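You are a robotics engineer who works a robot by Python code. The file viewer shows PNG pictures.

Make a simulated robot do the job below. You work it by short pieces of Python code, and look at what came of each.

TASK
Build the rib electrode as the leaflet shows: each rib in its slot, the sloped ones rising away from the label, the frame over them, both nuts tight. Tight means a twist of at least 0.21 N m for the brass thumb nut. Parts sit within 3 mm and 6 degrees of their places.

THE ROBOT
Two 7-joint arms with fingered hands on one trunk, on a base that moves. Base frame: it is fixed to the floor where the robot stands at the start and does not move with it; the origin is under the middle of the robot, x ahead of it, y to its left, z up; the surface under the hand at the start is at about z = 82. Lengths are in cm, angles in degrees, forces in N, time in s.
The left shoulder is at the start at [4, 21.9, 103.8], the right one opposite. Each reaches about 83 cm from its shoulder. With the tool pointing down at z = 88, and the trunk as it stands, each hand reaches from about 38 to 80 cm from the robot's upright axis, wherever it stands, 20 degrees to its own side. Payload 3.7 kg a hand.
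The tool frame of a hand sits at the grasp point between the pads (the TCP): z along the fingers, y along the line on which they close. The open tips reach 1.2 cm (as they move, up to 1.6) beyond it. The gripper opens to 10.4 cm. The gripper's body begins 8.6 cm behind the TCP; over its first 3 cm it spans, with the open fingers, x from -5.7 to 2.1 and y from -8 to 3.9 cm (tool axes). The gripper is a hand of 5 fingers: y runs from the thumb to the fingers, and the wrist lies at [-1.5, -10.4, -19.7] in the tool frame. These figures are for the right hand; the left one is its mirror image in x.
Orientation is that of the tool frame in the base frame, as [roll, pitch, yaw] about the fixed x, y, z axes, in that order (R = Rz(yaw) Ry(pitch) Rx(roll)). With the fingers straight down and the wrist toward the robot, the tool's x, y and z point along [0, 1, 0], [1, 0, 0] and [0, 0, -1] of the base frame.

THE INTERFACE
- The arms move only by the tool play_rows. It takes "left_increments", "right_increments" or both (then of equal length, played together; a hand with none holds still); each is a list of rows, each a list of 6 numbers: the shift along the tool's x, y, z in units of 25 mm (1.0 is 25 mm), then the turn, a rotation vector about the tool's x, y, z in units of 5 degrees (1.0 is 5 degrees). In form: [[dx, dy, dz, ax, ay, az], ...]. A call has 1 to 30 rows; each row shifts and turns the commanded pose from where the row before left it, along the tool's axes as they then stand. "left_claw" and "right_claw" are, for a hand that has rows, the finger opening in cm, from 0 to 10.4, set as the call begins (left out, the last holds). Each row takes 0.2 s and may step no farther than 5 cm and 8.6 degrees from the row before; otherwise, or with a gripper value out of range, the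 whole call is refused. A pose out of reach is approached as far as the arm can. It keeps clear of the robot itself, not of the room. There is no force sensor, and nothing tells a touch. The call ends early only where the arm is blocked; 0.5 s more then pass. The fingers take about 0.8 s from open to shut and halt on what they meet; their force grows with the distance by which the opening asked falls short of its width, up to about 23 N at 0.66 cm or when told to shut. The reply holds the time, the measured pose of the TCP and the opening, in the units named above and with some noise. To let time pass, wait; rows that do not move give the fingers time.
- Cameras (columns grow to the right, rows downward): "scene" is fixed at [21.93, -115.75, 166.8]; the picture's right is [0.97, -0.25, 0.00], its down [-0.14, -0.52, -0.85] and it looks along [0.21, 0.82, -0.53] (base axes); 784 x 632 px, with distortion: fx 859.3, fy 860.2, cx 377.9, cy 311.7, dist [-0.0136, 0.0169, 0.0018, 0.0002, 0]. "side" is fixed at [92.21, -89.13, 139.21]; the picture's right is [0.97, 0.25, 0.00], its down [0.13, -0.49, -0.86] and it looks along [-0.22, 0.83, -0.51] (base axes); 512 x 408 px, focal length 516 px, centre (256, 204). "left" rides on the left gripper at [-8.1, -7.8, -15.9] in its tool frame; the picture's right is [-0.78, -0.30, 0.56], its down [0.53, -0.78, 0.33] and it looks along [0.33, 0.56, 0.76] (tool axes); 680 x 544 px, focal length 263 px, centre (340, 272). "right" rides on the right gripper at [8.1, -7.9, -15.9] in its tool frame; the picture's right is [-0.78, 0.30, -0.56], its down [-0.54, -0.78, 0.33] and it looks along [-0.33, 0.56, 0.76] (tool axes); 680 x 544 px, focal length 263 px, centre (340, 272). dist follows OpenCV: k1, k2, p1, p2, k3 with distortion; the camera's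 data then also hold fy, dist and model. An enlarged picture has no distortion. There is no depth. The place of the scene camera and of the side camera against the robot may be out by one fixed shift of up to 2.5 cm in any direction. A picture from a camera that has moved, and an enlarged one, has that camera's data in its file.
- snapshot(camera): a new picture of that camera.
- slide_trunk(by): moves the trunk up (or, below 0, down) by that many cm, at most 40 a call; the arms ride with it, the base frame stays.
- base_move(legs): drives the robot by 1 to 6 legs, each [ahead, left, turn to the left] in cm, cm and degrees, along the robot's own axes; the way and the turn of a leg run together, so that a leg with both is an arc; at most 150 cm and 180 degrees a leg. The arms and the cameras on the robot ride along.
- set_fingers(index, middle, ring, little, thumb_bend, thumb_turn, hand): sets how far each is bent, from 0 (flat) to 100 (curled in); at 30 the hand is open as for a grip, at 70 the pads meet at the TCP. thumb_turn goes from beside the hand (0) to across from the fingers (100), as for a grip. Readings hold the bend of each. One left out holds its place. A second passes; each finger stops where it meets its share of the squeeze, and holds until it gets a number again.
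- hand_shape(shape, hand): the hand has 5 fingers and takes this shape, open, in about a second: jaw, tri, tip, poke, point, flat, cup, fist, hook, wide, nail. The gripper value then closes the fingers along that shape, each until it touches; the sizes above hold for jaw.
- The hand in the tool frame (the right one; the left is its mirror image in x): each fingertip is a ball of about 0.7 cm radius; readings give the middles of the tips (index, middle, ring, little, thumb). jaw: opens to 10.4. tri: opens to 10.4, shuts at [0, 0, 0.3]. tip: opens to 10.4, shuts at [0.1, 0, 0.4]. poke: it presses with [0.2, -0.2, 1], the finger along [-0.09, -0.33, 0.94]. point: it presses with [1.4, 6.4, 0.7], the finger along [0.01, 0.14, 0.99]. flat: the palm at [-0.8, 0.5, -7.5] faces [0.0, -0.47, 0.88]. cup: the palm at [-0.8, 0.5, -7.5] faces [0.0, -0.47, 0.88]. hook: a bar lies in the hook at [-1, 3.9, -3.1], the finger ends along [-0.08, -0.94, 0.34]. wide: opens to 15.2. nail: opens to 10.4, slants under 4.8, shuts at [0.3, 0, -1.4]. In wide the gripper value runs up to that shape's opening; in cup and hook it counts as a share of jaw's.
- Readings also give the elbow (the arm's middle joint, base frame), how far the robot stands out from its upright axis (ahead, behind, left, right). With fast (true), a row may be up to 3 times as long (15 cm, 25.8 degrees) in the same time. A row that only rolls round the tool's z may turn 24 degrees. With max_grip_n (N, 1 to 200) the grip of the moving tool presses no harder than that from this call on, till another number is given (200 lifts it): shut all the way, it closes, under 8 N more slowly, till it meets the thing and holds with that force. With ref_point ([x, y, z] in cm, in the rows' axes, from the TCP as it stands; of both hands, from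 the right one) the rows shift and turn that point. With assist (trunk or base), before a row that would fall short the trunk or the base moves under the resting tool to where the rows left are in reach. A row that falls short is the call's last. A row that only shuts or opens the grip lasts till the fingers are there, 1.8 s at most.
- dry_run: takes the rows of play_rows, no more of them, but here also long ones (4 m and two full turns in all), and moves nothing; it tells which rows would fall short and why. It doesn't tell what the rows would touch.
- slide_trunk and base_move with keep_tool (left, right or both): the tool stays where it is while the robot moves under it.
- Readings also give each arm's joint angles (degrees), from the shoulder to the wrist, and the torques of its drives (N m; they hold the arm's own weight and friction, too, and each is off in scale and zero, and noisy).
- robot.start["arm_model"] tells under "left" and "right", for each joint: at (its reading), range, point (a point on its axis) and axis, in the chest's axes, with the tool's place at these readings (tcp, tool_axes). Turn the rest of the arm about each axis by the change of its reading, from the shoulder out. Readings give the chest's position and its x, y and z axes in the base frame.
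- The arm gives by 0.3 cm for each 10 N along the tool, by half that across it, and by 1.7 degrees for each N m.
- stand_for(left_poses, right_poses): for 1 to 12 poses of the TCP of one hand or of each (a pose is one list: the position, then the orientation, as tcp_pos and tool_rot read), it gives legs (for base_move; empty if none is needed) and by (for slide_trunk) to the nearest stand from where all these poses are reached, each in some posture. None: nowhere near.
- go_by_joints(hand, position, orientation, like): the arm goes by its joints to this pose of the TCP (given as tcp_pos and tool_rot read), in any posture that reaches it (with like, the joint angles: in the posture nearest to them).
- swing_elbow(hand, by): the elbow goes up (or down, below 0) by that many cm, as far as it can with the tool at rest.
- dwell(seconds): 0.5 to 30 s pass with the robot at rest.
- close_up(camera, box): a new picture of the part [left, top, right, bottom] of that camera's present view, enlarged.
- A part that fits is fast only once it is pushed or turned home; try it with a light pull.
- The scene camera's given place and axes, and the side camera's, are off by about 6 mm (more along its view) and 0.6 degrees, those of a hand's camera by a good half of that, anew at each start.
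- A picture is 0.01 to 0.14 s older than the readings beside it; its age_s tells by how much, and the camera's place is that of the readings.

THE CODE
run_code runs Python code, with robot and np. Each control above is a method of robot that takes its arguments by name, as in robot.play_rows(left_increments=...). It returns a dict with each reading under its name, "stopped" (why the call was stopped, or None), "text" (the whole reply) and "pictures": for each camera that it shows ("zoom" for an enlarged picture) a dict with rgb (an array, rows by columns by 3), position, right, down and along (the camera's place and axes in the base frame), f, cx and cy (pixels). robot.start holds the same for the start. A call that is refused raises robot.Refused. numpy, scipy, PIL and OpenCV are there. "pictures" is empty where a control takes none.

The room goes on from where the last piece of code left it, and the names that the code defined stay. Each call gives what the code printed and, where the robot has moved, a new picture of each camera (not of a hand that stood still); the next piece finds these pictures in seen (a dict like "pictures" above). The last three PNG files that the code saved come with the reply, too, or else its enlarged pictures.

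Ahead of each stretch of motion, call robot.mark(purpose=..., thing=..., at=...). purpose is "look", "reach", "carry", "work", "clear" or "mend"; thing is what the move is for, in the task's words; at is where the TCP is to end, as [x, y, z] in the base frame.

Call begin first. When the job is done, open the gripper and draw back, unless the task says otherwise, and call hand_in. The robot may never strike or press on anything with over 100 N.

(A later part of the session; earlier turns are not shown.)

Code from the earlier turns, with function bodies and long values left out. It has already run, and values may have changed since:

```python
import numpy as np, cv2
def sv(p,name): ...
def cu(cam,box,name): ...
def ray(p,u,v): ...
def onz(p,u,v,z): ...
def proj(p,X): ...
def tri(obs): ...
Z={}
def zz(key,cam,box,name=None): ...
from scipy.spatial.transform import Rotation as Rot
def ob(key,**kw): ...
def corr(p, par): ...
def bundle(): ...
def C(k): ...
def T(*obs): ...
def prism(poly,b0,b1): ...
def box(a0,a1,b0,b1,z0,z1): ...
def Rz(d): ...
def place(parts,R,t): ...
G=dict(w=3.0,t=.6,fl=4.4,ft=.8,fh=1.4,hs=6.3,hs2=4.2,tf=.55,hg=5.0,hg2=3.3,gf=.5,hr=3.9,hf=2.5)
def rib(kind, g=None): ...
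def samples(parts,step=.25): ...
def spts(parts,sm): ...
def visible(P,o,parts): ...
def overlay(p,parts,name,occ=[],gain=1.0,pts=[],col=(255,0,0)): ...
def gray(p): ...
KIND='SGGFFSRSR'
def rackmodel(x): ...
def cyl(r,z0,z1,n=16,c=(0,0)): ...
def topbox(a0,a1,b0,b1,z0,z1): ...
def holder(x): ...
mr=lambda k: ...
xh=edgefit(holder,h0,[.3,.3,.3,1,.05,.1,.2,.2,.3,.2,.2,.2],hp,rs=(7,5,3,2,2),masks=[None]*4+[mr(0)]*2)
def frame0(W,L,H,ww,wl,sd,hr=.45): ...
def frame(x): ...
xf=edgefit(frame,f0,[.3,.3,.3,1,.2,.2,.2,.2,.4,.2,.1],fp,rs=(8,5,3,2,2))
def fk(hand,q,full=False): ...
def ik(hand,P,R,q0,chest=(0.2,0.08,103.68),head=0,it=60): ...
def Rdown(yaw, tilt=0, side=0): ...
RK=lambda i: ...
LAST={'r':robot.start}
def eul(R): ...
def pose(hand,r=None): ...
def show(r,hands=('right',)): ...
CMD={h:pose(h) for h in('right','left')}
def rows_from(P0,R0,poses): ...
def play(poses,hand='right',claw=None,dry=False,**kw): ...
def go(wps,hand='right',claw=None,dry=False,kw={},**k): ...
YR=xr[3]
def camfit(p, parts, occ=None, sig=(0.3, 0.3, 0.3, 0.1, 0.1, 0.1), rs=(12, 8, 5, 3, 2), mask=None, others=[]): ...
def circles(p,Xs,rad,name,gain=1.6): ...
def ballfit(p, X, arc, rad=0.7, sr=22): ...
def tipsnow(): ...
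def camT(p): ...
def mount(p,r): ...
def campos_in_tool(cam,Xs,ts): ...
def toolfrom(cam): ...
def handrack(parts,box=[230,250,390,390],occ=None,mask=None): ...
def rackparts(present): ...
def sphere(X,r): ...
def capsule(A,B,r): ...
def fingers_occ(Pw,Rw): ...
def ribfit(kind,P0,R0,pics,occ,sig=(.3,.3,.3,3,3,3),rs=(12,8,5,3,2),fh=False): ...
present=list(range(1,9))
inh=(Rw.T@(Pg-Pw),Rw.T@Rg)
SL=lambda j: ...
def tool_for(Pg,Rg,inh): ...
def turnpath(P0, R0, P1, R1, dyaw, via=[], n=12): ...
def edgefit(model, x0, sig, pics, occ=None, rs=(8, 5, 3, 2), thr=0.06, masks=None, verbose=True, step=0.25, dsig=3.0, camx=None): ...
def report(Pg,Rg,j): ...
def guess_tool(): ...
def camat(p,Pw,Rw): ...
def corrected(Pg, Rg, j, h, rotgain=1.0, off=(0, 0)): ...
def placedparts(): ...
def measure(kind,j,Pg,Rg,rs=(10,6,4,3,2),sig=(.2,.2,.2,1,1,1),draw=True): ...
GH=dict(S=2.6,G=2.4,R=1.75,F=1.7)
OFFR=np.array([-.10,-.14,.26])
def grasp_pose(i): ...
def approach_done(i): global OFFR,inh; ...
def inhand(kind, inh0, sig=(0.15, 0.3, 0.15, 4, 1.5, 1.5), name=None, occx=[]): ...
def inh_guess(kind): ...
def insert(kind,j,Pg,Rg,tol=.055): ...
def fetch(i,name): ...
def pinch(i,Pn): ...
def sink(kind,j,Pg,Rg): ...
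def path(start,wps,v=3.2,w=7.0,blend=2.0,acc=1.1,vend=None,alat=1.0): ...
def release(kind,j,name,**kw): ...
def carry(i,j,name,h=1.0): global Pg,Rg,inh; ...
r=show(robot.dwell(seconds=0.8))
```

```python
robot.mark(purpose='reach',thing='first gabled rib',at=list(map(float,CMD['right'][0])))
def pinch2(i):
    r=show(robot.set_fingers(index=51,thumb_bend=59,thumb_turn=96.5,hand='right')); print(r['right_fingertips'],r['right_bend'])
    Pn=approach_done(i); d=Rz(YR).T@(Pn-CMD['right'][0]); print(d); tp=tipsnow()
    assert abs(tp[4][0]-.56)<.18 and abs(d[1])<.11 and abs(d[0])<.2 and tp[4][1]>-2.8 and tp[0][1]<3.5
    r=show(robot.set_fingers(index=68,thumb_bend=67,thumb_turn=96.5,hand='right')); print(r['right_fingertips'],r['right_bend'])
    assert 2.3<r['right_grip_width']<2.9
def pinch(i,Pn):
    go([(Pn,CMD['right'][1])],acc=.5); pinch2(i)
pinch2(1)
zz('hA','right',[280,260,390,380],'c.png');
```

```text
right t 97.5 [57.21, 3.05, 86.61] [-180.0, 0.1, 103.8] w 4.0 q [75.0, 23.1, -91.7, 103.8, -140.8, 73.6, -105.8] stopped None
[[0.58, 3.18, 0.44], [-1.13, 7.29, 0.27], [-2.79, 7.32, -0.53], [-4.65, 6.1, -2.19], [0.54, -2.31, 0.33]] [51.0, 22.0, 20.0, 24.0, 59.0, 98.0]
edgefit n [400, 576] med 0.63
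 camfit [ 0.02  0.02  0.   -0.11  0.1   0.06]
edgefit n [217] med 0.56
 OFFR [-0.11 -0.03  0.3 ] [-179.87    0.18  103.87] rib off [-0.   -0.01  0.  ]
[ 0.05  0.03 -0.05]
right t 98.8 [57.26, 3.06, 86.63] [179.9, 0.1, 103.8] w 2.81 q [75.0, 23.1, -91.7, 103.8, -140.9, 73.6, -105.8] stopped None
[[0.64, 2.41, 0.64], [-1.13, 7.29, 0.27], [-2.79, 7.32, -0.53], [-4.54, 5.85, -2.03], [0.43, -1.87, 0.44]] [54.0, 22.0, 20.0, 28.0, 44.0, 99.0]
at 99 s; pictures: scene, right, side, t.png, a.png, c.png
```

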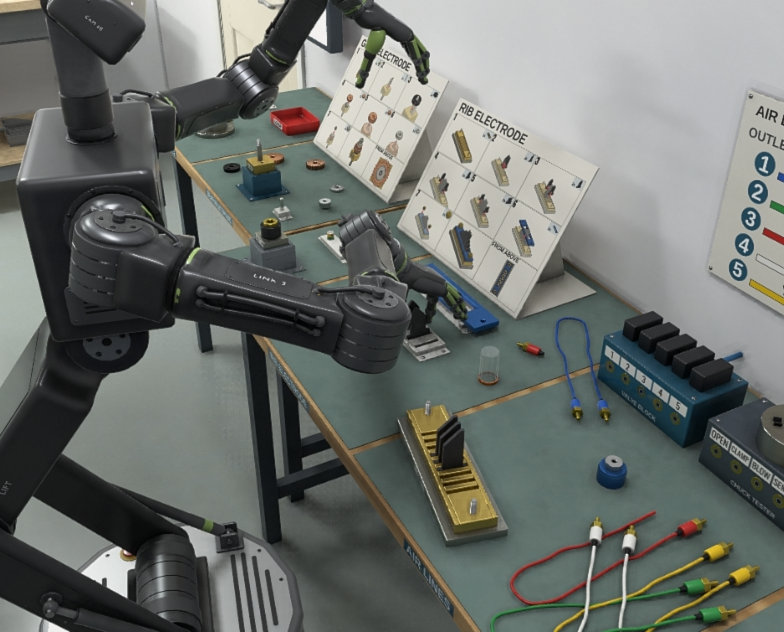

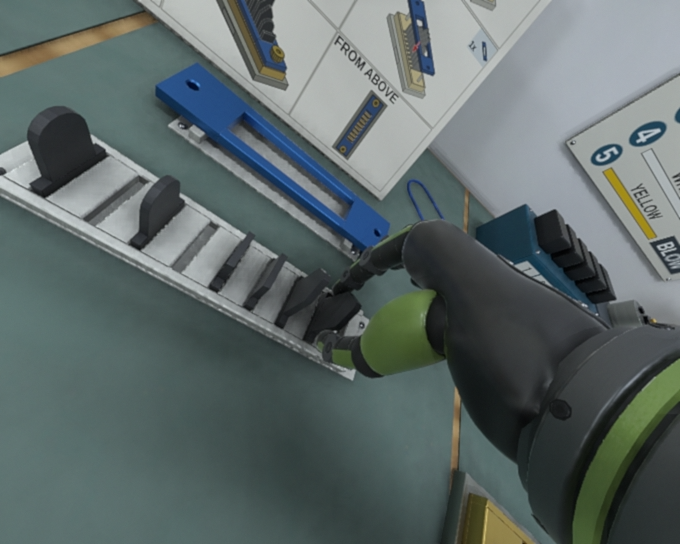

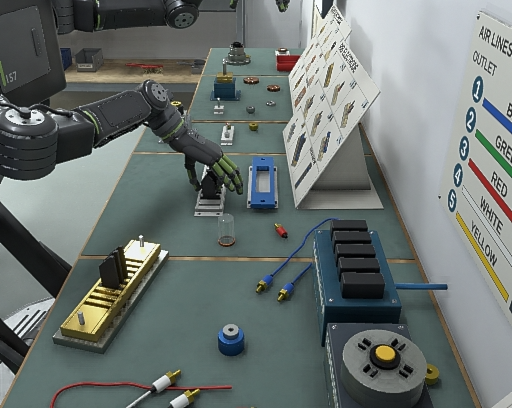

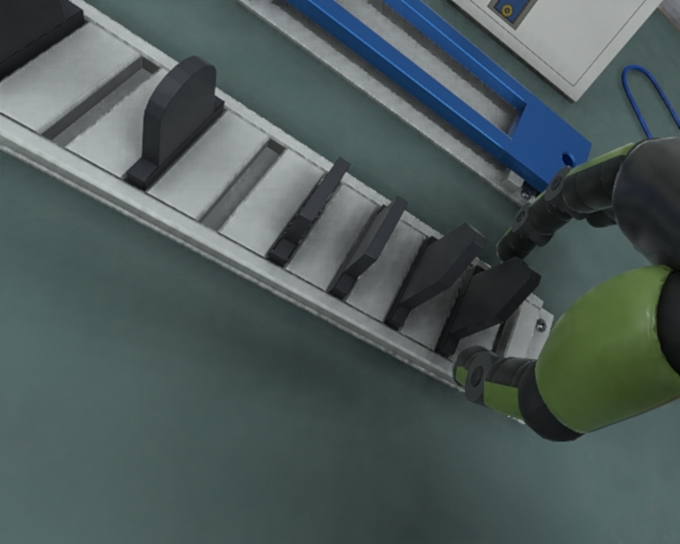

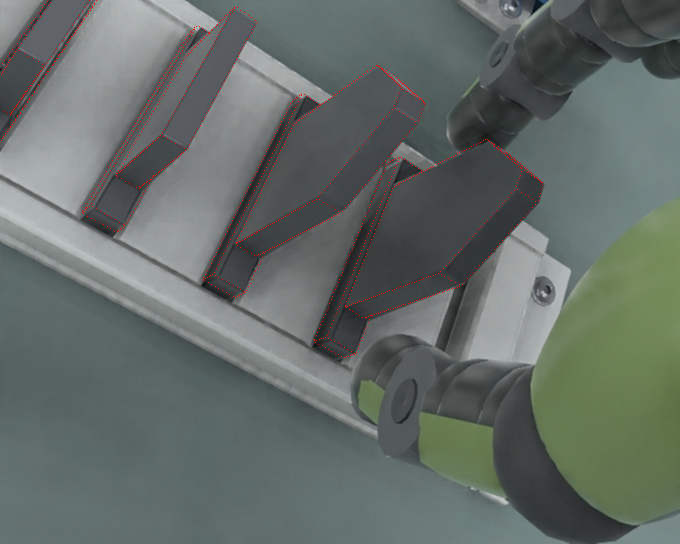

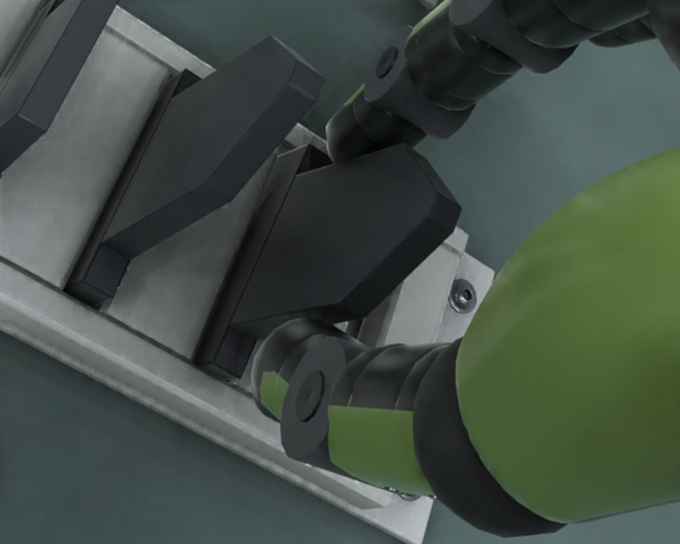

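```python
r=show(robot.dwell(seconds=0.5)); print(r['right_fingertips'],r['right_bend'])
def rackocc(i): return [((V-CMD['right'][0]-OFFR)@CMD['right'][1],E) for V,E in rackparts([n for n in present if n!=i])]
ih=inhand('G',inh_guess('G'),name='a.png',occx=rackocc(1))
zz('h1','side',[180,155,245,215],'b.png');
```

```text
right t 99.4 [57.2, 3.04, 86.58] [-180.0, 0.1, 103.8] w 2.58 q [75.0, 23.1, -91.7, 103.8, -140.8, 73.6, -105.8] stopped None
[[0.72, 2.73, 0.63], [-1.13, 7.29, 0.27], [-2.79, 7.32, -0.53], [-4.44, 5.91, -2.1], [0.31, -1.41, 0.39]] [53.0, 22.0, 20.0, 26.0, 68.0, 99.0]
edgefit n [171] med 0.51
 in hand [0.46 0.83 2.8 ] [-2.84 -0.73 -0.22]
at 99 s; pictures: scene, side, t.png, a.png, b.png
```

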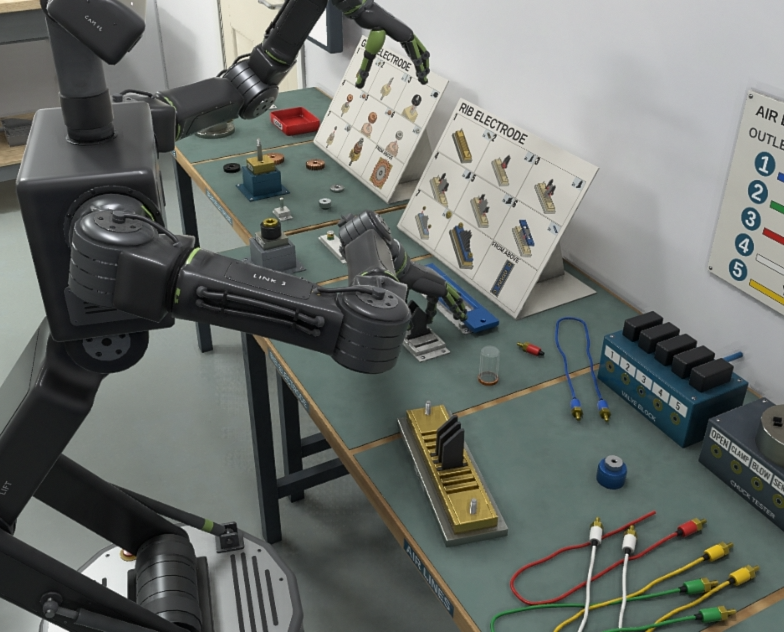

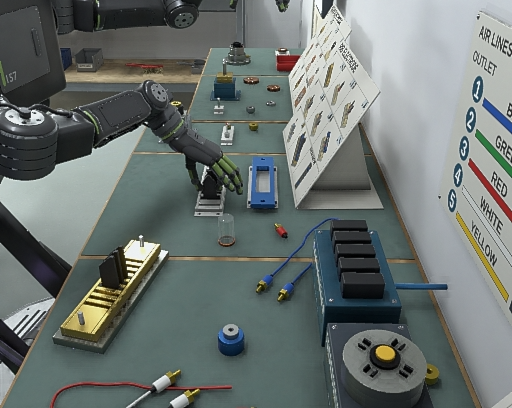

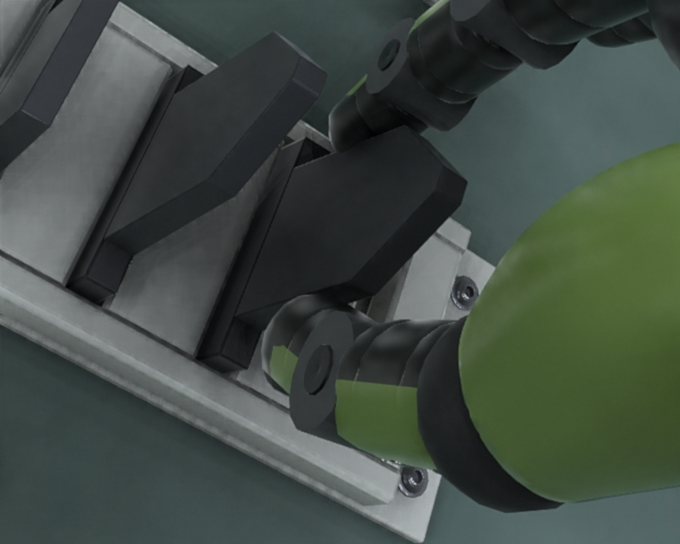

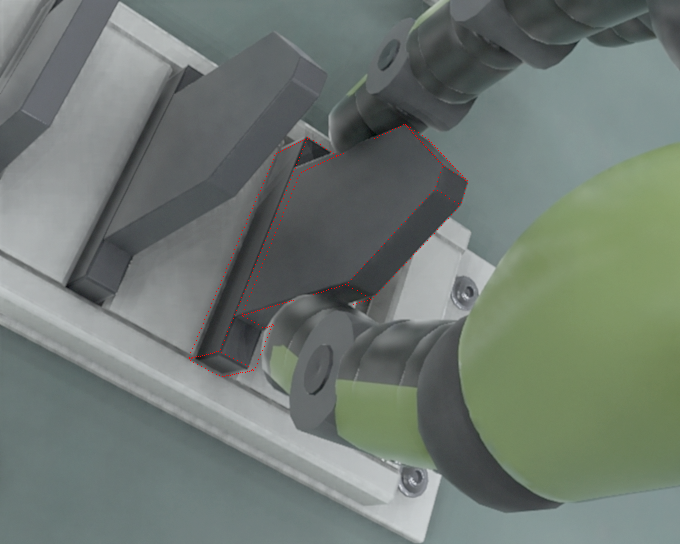

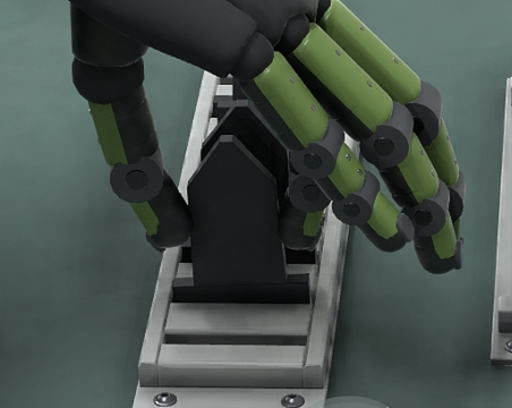

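```python
def insert(kind,j,Pg,Rg,tol=.13):
    Pn,Rn=corrected(Pg,Rg,j,.27,1.0)
    go([(Pn+[0,0,.25],Rn),(Pn,Rn)],acc=.2,blend=.2)
    Pg,Rg,f,e=measure(kind,j,SL(j)+[0,0,G['fh']+.27],Rz(xh[3]),draw=True)
    if abs(f[1])>tol or abs(f[0])>.15 or abs(e[2])>1.3 or abs(f[2]-.27)>.12:
        print('NOT TRUE'); return False,Pg,Rg
    return sink(kind,j,Pg,Rg)
Pg,Rg,f,e=carry(1,2,'first gabled rib')
assert np.abs(f[:2]).max()<.6 and np.abs(e).max()<6
OFFH=(Pg-pose('right')[1]@inh[0])-CMD['right'][0]; print(OFFH)
ok,Pg,Rg=insert('G',2,Pg,Rg); print(ok)
```

```text
right t 104.5 [52.08, -27.06, 90.18] [-179.0, 0.1, 90.0] w 1.76 q [74.7, 76.3, -86.9, 124.8, -130.5, 60.9, -120.9] stopped None
  rows 20 meas-cmd [-0.11  0.13  0.1 ] [-0.1   0.07 -0.01]
[[0.62, 2.2, 0.69], [-1.13, 7.29, 0.27], [-2.79, 7.32, -0.53], [-4.44, 5.91, -2.1], [0.39, -1.12, 0.15]]
edgefit n [101] med 0.44
 in hand [0.48 0.73 2.72] [-2.56 -0.01 -0.34]
edgefit n [50, 15] med 1.15
  foot bottom rel slot [0.085, -0.071, 0.936] rot [-0.3  -3.39  0.84]
edgefit n [409, 672] med 0.57
 camfit [ 0.02 -0.19 -0.01 -0.09 -0.16 -0.02]
edgefit n [57, 18, 99] med 0.53
  foot bottom rel slot [0.135, -0.137, 0.999] rot [-0.78 -3.95  0.67]
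[-0.21  0.02  0.22]
right t 106.2 [52.06, -26.97, 89.5] [-174.9, -0.9, 89.3] w 1.76 q [75.2, 74.3, -86.6, 121.4, -125.1, 62.3, -123.3] stopped None
  rows 6 meas-cmd [-0.25  0.14  0.12] [ 0.12  0.23 -0.01]
edgefit n [61, 28] med 0.48
  foot bottom rel slot [0.032, -0.008, -0.012] rot [ 0.04 -0.56 -0.04]
edgefit n [384, 591] med 0.58
 camfit [-0.12 -0.12  0.17  0.06 -0.38 -0.1 ]
edgefit n [54, 27, 121] med 0.48
  foot bottom rel slot [0.063, -0.014, -0.015] rot [-0.04 -0.86 -0.03]
NOT TRUE
False
at 106 s; pictures: scene, right, side, a.png, b.png, c.png
```

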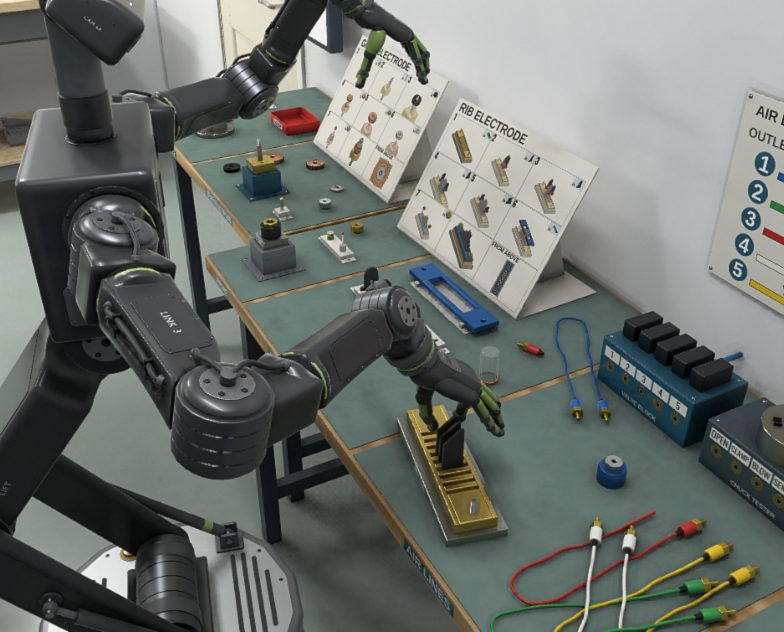

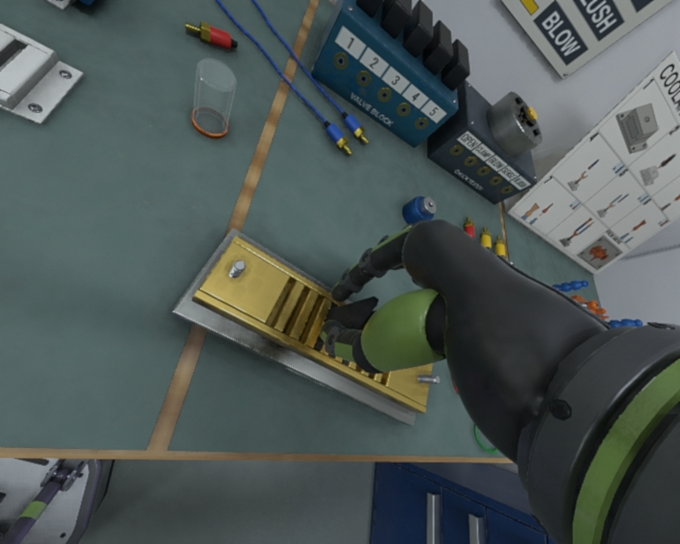

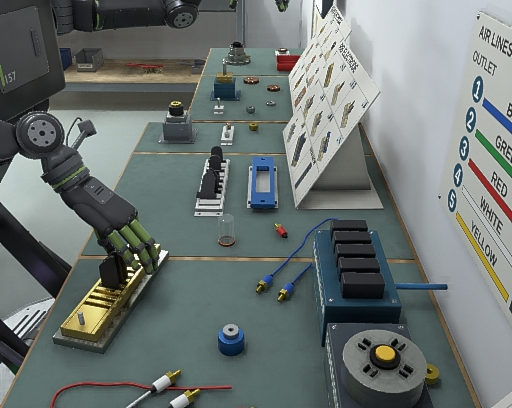

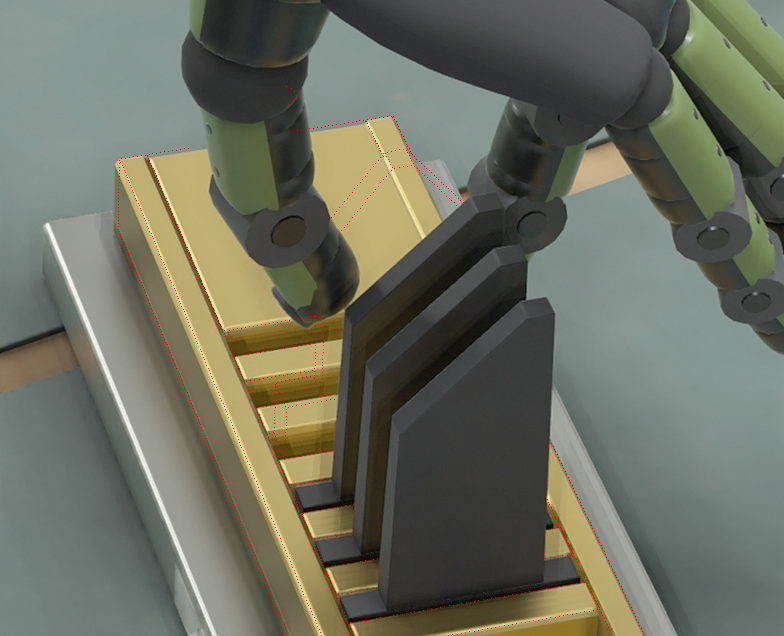

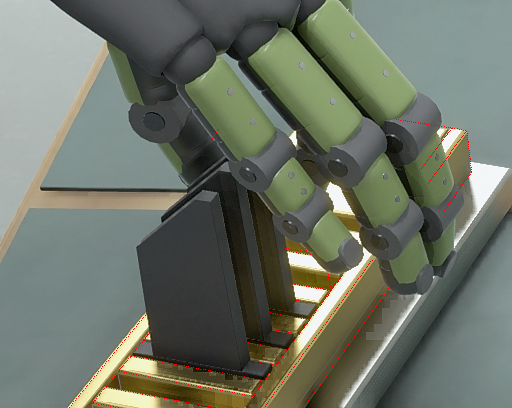

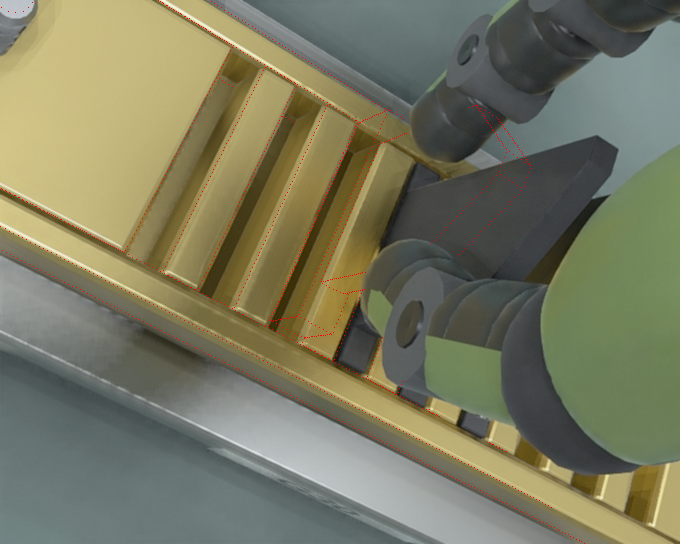

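```python
zz('m1','side',[165,130,295,260],'a.png'); zz('m2','left',[470,230,680,440],'b.png'); zz('m3','right',[0,0,240,200],'c.png');
```

```text
at 106 s; pictures: a.png, b.png, c.png
```

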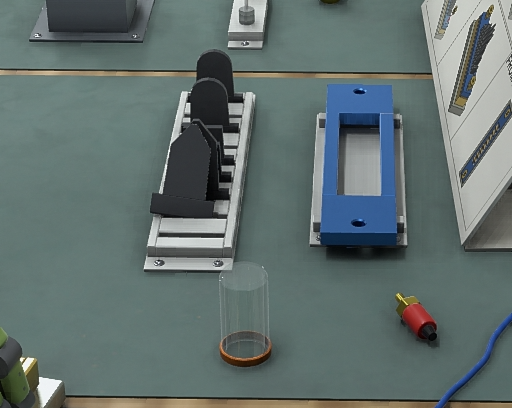

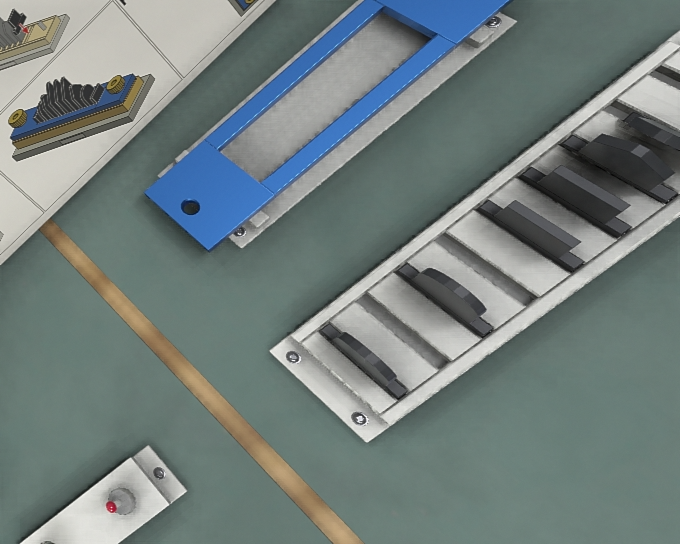

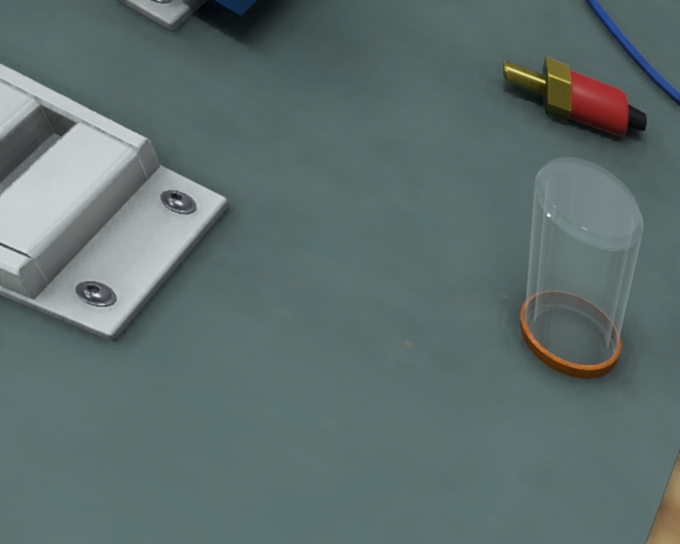

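```python
zz('m1','side',[185,160,245,220],'a.png'); zz('m2','left',[610,230,680,300],'b.png')
present=[2,3,4,6,8]
print([Rz(YR).T@(onz(C('m1'),u,v,83.3)-RK(1)) for u,v in[(100,280),(250,290)]])
overlay(C('m1'),rackparts([1,2,3,4,6,8]),'c.png',gain=1.8)
```

```text
[array([-3.96, -1.18, -0.52]), array([ 0.94, -1.75, -0.52])]
at 106 s; pictures: a.png, b.png, c.png
```

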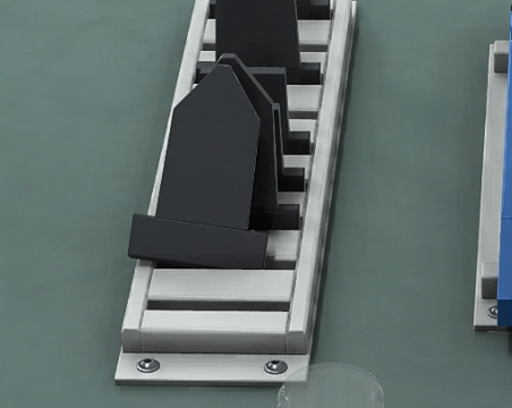

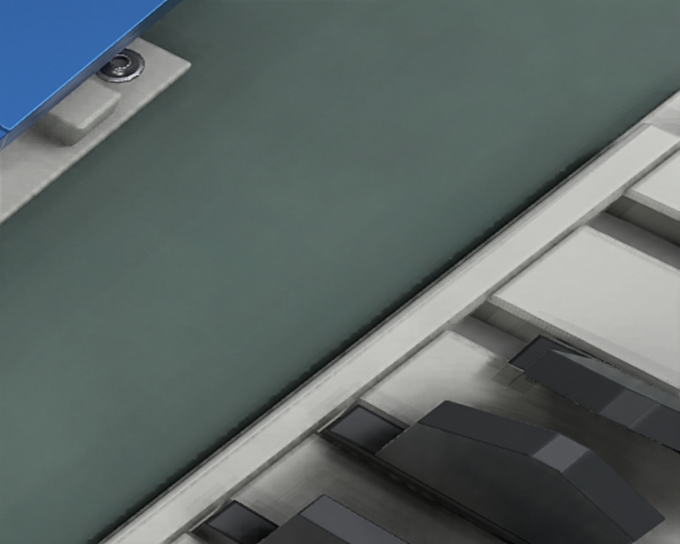

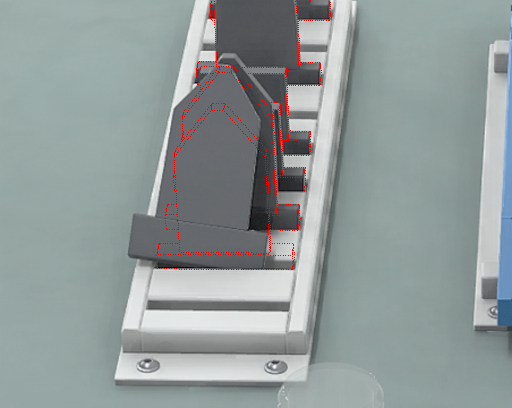

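```python
zz('m3','left',[560,200,680,380],'t.png')
lf,_=camfit(C('m3'),rackparts([3,4,6,8])+frame(xf),others=[C('m2')],occ=rackparts([2]))
pics=[C('m1'),lf(C('m2'))]
R1=Rz(YR)@Rot.from_euler('y',7,degrees=True).as_matrix()
P1,R1=ribfit('G',RK(1)+Rz(YR)@[-.8,0,.55],R1,pics,rackparts([2,3]),sig=(.3,.2,.3,4,3,3),rs=(18,12,8,5,3,2))
print(Rz(YR).T@(P1-RK(1)),np.degrees(Rot.from_matrix(Rz(YR).T@R1).as_rotvec()))
g0=G['fh']; G['fh']=.55
P2,R2=ribfit('G',RK(2),Rz(YR),pics,place(rib('G'),R1,P1),sig=(.1,.1,.1,4,1,1),rs=(18,12,8,5,3,2))
print(Rz(YR).T@(P2-RK(2)),np.degrees(Rot.from_matrix(Rz(YR).T@R2).as_rotvec())); pp=place(rib('G'),R2,P2); G['fh']=g0
pp+=place(rib('G'),R1,P1)+rackparts([3,4,6,8])
overlay(pics[0],pp,'a.png',gain=1.8); overlay(pics[1],pp,'b.png',gain=1.8)
```

```text
edgefit n [937, 49] med 0.43
 camfit [ 0.07 -0.06  0.1  -0.05 -0.02 -0.02]
edgefit n [254, 27] med 0.53
[-0.75  0.18  0.89] [-17.12   9.44   1.42]
edgefit n [99, 124] med 0.74
[ 0.03  0.05 -0.05] [ 0.58 -0.93  0.35]
at 106 s; pictures: t.png, a.png, b.png
```

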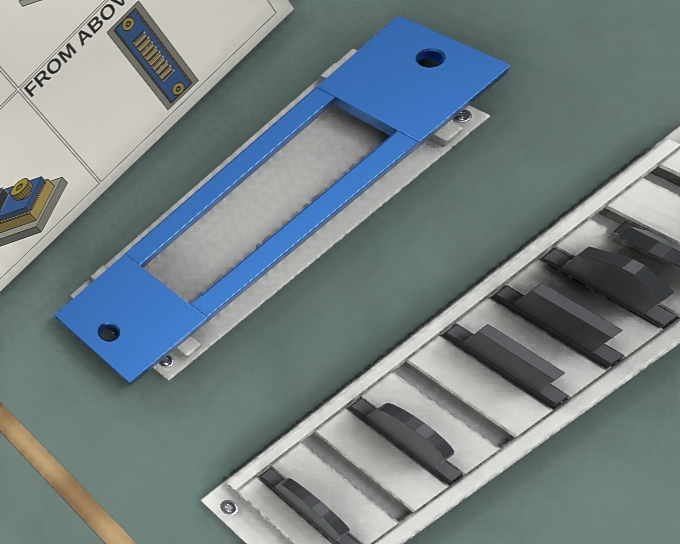

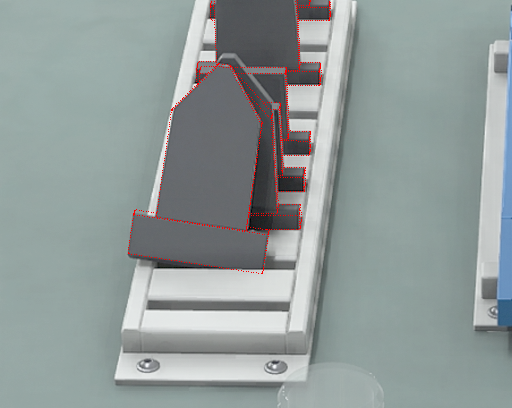

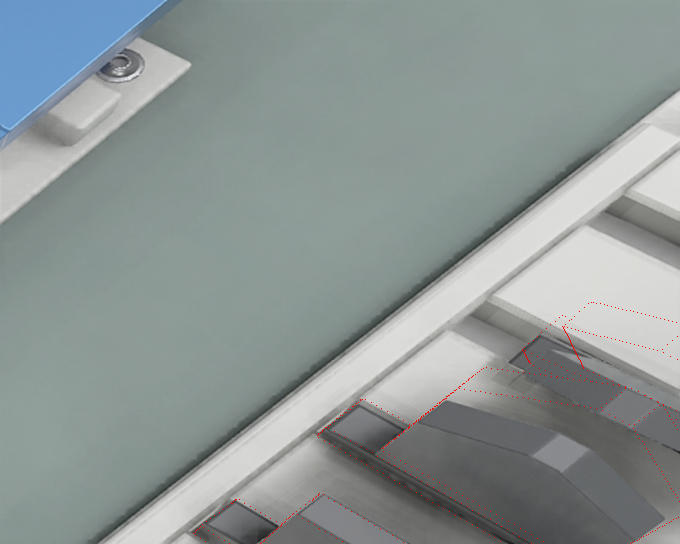

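```python
for n,a,b in [('top1',(227,66),(625,410)),('sh1',(260,118),(528,366)),('top2',(228,55),(565,452)),('sh2',(275,104),(432,415))]:
    X,e=tri([(pics[0],*a),(pics[1],*b)]); print(n,Rz(YR).T@(X-RK(1)),e)
def Rr(x,y,z): return Rz(YR)@Rot.from_rotvec(np.radians([x,y,z])).as_matrix()
g0=G['fh']; G['fh']=.55
P2,R2=ribfit('G',RK(2)+Rz(YR)@[0,.1,0],Rr(-8,0,0),pics,place(rib('G'),R1,P1)[:0]+[place(rib('G'),Rr(-22,9,0),RK(1)+Rz(YR)@[-.75,.45,.85])[0]],sig=(.1,.1,.1,3,1,1),rs=(12,8,5,3,2))
print(Rz(YR).T@(P2-RK(2)),np.degrees(Rot.from_matrix(Rz(YR).T@R2).as_rotvec())); pp=place(rib('G'),R2,P2); G['fh']=g0
P1,R1=ribfit('G',RK(1)+Rz(YR)@[-.75,.5,.8],Rr(-22,9,1),pics,pp,sig=(.3,.2,.3,4,3,3),rs=(18,12,8,5,3,2))
print(Rz(YR).T@(P1-RK(1)),np.degrees(Rot.from_matrix(Rz(YR).T@R1).as_rotvec()))
pp+=place(rib('G'),R1,P1)+rackparts([3,4,6,8])
overlay(pics[0],pp,'a.png',gain=1.8); overlay(pics[1],pp,'b.png',gain=1.8)
```

```text
top1 [0.   2.73 5.25] [0.06, 0.06]
sh1 [1.11 2.13 3.67] [0.01, 0.01]
top2 [-0.01  3.64  5.19] [0.02, 0.02]
sh2 [1.42 3.43 3.51] [0.07, 0.07]
edgefit n [145, 139] med 0.58
[0.02 0.15 0.04] [-10.16  -0.45   0.21]
edgefit n [250, 52] med 0.56
[-0.78  0.52  0.67] [-21.85   8.54  -1.11]
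at 106 s; pictures: a.png, b.png
```

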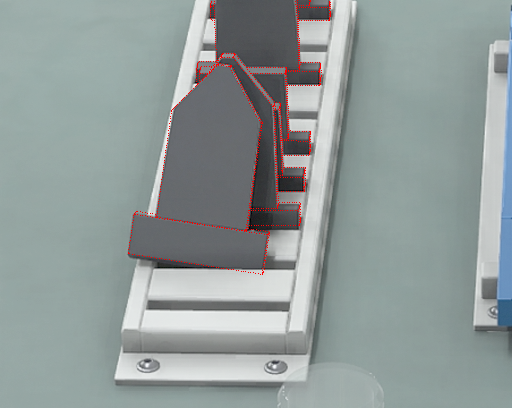

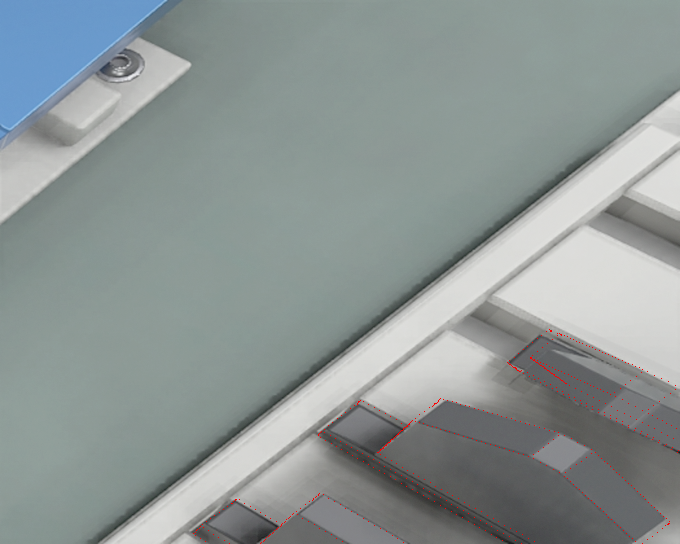

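```python
GH['G']=2.9; PINCH=np.array([.05,0,.4]); RIBP={1:(P1,R1),2:(P2,R2)}
def grasp_for(Pr,Rr_,kind):
    R=Rr_@Rdown(0); return Pr+Rr_@[0,0,GH[kind]]-R@PINCH,R
Pgp,Rgp=grasp_for(P1,R1,'G'); print(Pgp,eul(Rgp))
robot.mark(purpose='mend',thing='dropped gabled rib',at=list(map(float,Pgp)))
P0,R0=CMD['right']; hov=Pgp-OFFR-Rgp[:,2]*5.5
wps=[(P0+[0,2,4.5],R0),(hov+[0,-3,1.5],Rgp),(hov,Rgp)]
print(ik('right',hov,Rgp,LAST['r']['right_joint angles'],chest=(8.3,3,116.7)))
r=go(wps,vend=.7)
r=show(robot.hand_shape(shape='tip',hand='right')); print(r['right_fingertips'])
```

```text
[57.25  5.41 87.54] [-171.25   21.85  104.19]
(array([  98.82,   -2.99, -109.02,   82.85, -112.63,   82.64, -109.49]), np.float64(3.552713678800501e-15), np.float64(8.202839982545683e-15), array([ 43.39, -15.43, 121.02]))
right t 110.8 [57.49, 7.73, 92.38] [-171.2, 21.8, 104.4] w 1.76 q [87.6, 0.0, -94.5, 84.4, -126.0, 94.6, -115.3] stopped None
  rows 17 meas-cmd [-0.19  0.13  0.09] [0.04 0.05 0.2 ]
right t 111.7 [57.49, 7.73, 92.4] [-171.2, 21.8, 104.4] w 10.19 q [87.6, 0.0, -94.5, 84.4, -126.0, 94.6, -115.2] stopped None
[[0.15, 5.73, 0.19], [-0.94, -0.34, -4.21], [-2.44, -0.74, -4.94], [-3.6, -0.88, -5.45], [0.03, -5.69, 0.18]]
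at 112 s; pictures: scene, right, side
```

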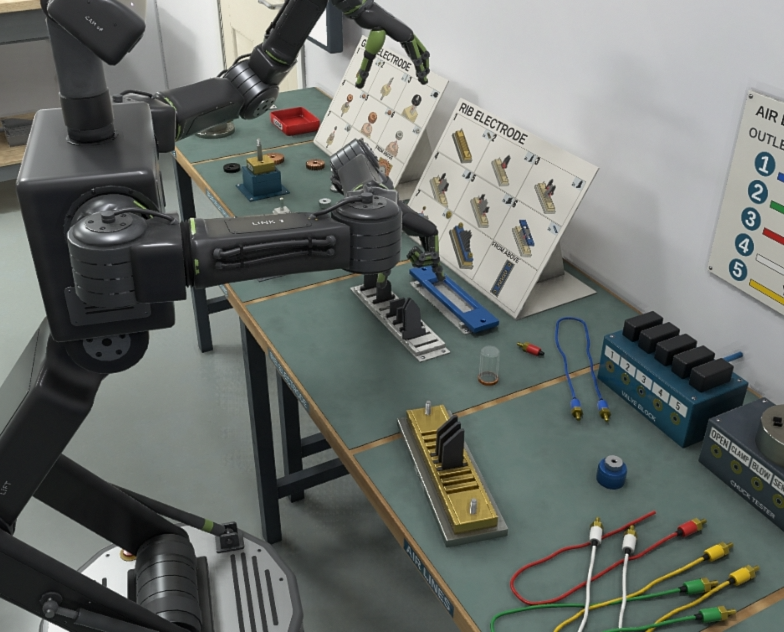

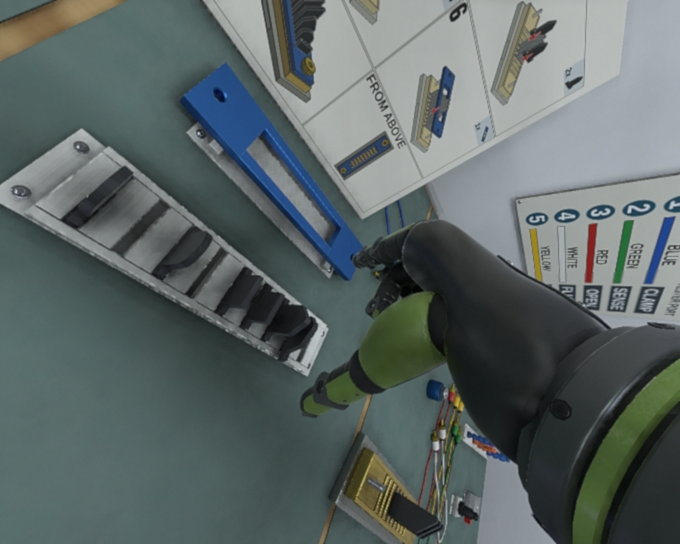

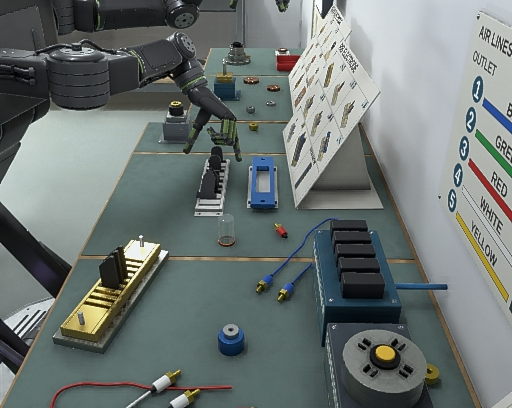

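```python
def rackparts(pres):
    g=dict(G); g['fh']=.55; parts=[]
    for i in pres:
        if i in RIBP: parts+=place(rib(KIND[i],G if i==1 else g),RIBP[i][1],RIBP[i][0])
        else: parts+=place(rib(KIND[i],g),Rz(YR),RK(i))
    return parts
def fingers_occ(Pw,Rw):
    tp=tipsnow(); W=lambda v:Pw+Rw@np.array(v,float); o=[]
    o.append(capsule(W(tp[4]),W(tp[4]+[0,-1.3,-2.4]),.85)); o.append(capsule(W(tp[4]+[0,-1.3,-2.4]),W([0,-3.8,-6]),1.0)); o.append(capsule(W([0,-3.8,-6]),W([0,-3.5,-10]),1.6))
    o.append(capsule(W(tp[0]),W(tp[0]+[.1,.9,-2.]),.75)); o.append(capsule(W(tp[0]+[.1,.9,-2.]),W([.7,3.4,-4.5]),.85)); o.append(capsule(W([.7,3.4,-4.5]),W([1.1,1.8,-8]),.9))
    o.append((np.array([W([x,y,z]) for x in(-5.3,-.3) for y,z in((-.8,-5),(.3,-2.3),(3.8,-2.3),(3.5,-8),(-1,-8))]),[]))
    o.append((np.array([W([x,y,z]) for x in(-5.5,2.2) for y,z in((2,-7),(-5,-11.5),(-3,-15),(3,-9.5))]),[]))
    return o
def locate(parts,off,box=[200,240,380,390]):
    Pc,Rc=CMD['right']; R=pose('right')[1]; Pv=Pc+off
    zz('hA','right',box,'t.png'); zz('hB','right',[40,80,440,440],'t.png'); oc=fingers_occ(Pv,R)
    fix,_=camfit(camat(Z['hA'],Pv,R),parts,others=[camat(Z['hB'],Pv,R)],occ=oc,sig=(.3,.3,.3,.25,.25,.25),rs=(16,12,8,5,3,2))
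    hc=fix(camat(Z['hA'],Pv,R)); Pw,Rw=toolfrom(hc); print(' offset',Pw-Pc,eul(Rw)); return hc,Pw,Rw,oc
present=[1,2,3,4,6,8]
hc,Pw,Rw,oc=locate(rackparts(present)+frame(xf),OFFR); OFFR=Pw-CMD['right'][0]
zz('m1','side',[185,160,245,220],'t.png'); zz('m4','scene',[380,285,455,350],'t.png')
pics=[C('m1'),C('m4'),hc]
P1,R1=ribfit('G',P1,R1,pics,rackparts([2,3,4])+oc,sig=(.2,.2,.2,2,2,2),rs=(8,5,3,2)); RIBP[1]=(P1,R1)
print(Rz(YR).T@(P1-RK(1)),np.degrees(Rot.from_matrix(Rz(YR).T@R1).as_rotvec()))
for p,n in zip(pics,'abc'): overlay(p,rackparts(present),n+'.png',occ=oc,gain=1.8)
```

```text
edgefit n [443, 1114] med 0.46
 camfit [ 0.01  0.01 -0.11  0.08 -0.04 -0.  ]
 offset [-0.1  -0.01  0.18] [-171.26   21.73  104.38]
edgefit n [254, 207, 159] med 0.54
[-0.79  0.55  0.63] [-24.79   8.9    1.51]
at 112 s; pictures: a.png, b.png, c.png
```

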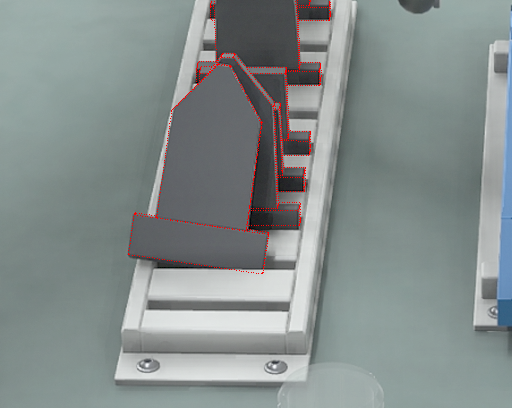

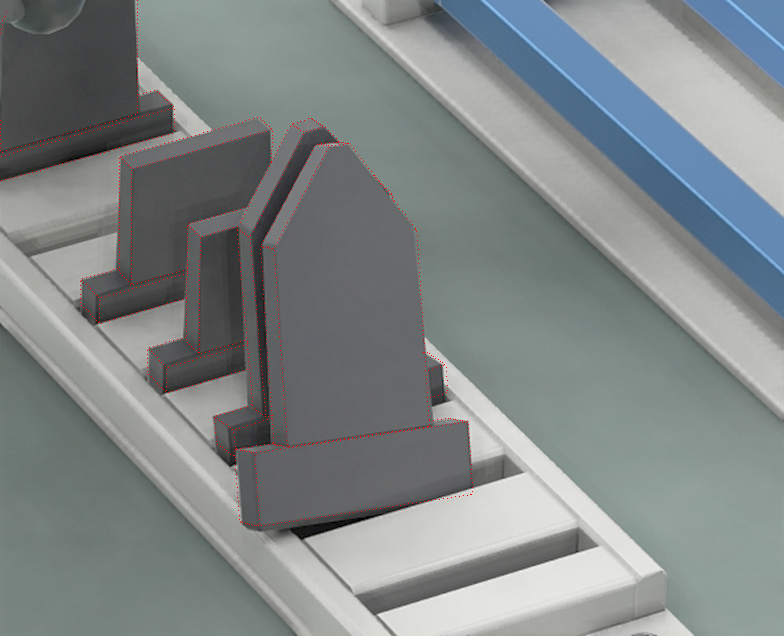

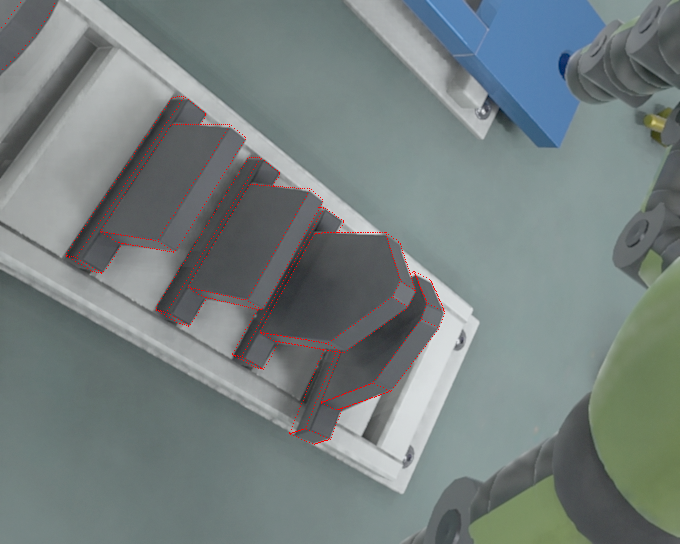

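```python
Pgp,Rgp=grasp_for(P1,R1,'G'); Rc_=Rgp@Rw.T@CMD['right'][1]
Pn=Pgp-OFFR
r=go([(Pn-Rgp[:,2]*3.5,Rc_),(Pn,Rc_)],claw=4.2,kw=dict(max_grip_n=8),v=1.6,acc=.5,vend=.3,blend=1); print(r['right_fingertips'])
hc,Pw,Rw,oc=locate(rackparts(present)+frame(xf),OFFR,[240,250,400,390]); OFFR=Pw-CMD['right'][0]
tp=tipsnow()
for k in(0,4): print('tip in rib frame',R1.T@(Pw+Rw@tp[k]-P1))
zz('m1','side',[180,150,250,215],'t.png'); zz('m4','scene',[375,275,460,350],'t.png')
for p,n in zip([C('m1'),C('m4'),hc],'abc'): circles(p,[Pw+Rw@tp[k] for k in(0,4)],.72,n+'.png',1.8)
```

```text
right t 113.6 [57.05, 5.6, 87.24] [-169.8, 24.5, 107.2] w 4.21 q [84.0, 1.8, -99.9, 85.7, -129.3, 91.2, -115.3] stopped None
  rows 7 meas-cmd [-0.23 -0.   -0.01] [ 0.07  0.36 -0.06]
[[0.03, 2.77, 0.34], [-0.92, -0.4, -4.67], [-2.58, -0.72, -5.52], [-3.59, -0.84, -6.2], [-0.03, -2.83, 0.16]]
edgefit n [317, 955] med 0.48
 camfit [ 0.02 -0.04  0.04 -0.03  0.08  0.15]
 offset [-0.06 -0.03  0.22] [-169.7    24.51  107.39]
tip in rib frame [ 2.79 -0.06  2.96]
tip in rib frame [-2.81 -0.13  3.19]
at 114 s; pictures: scene, right, side, a.png, b.png, c.png
```

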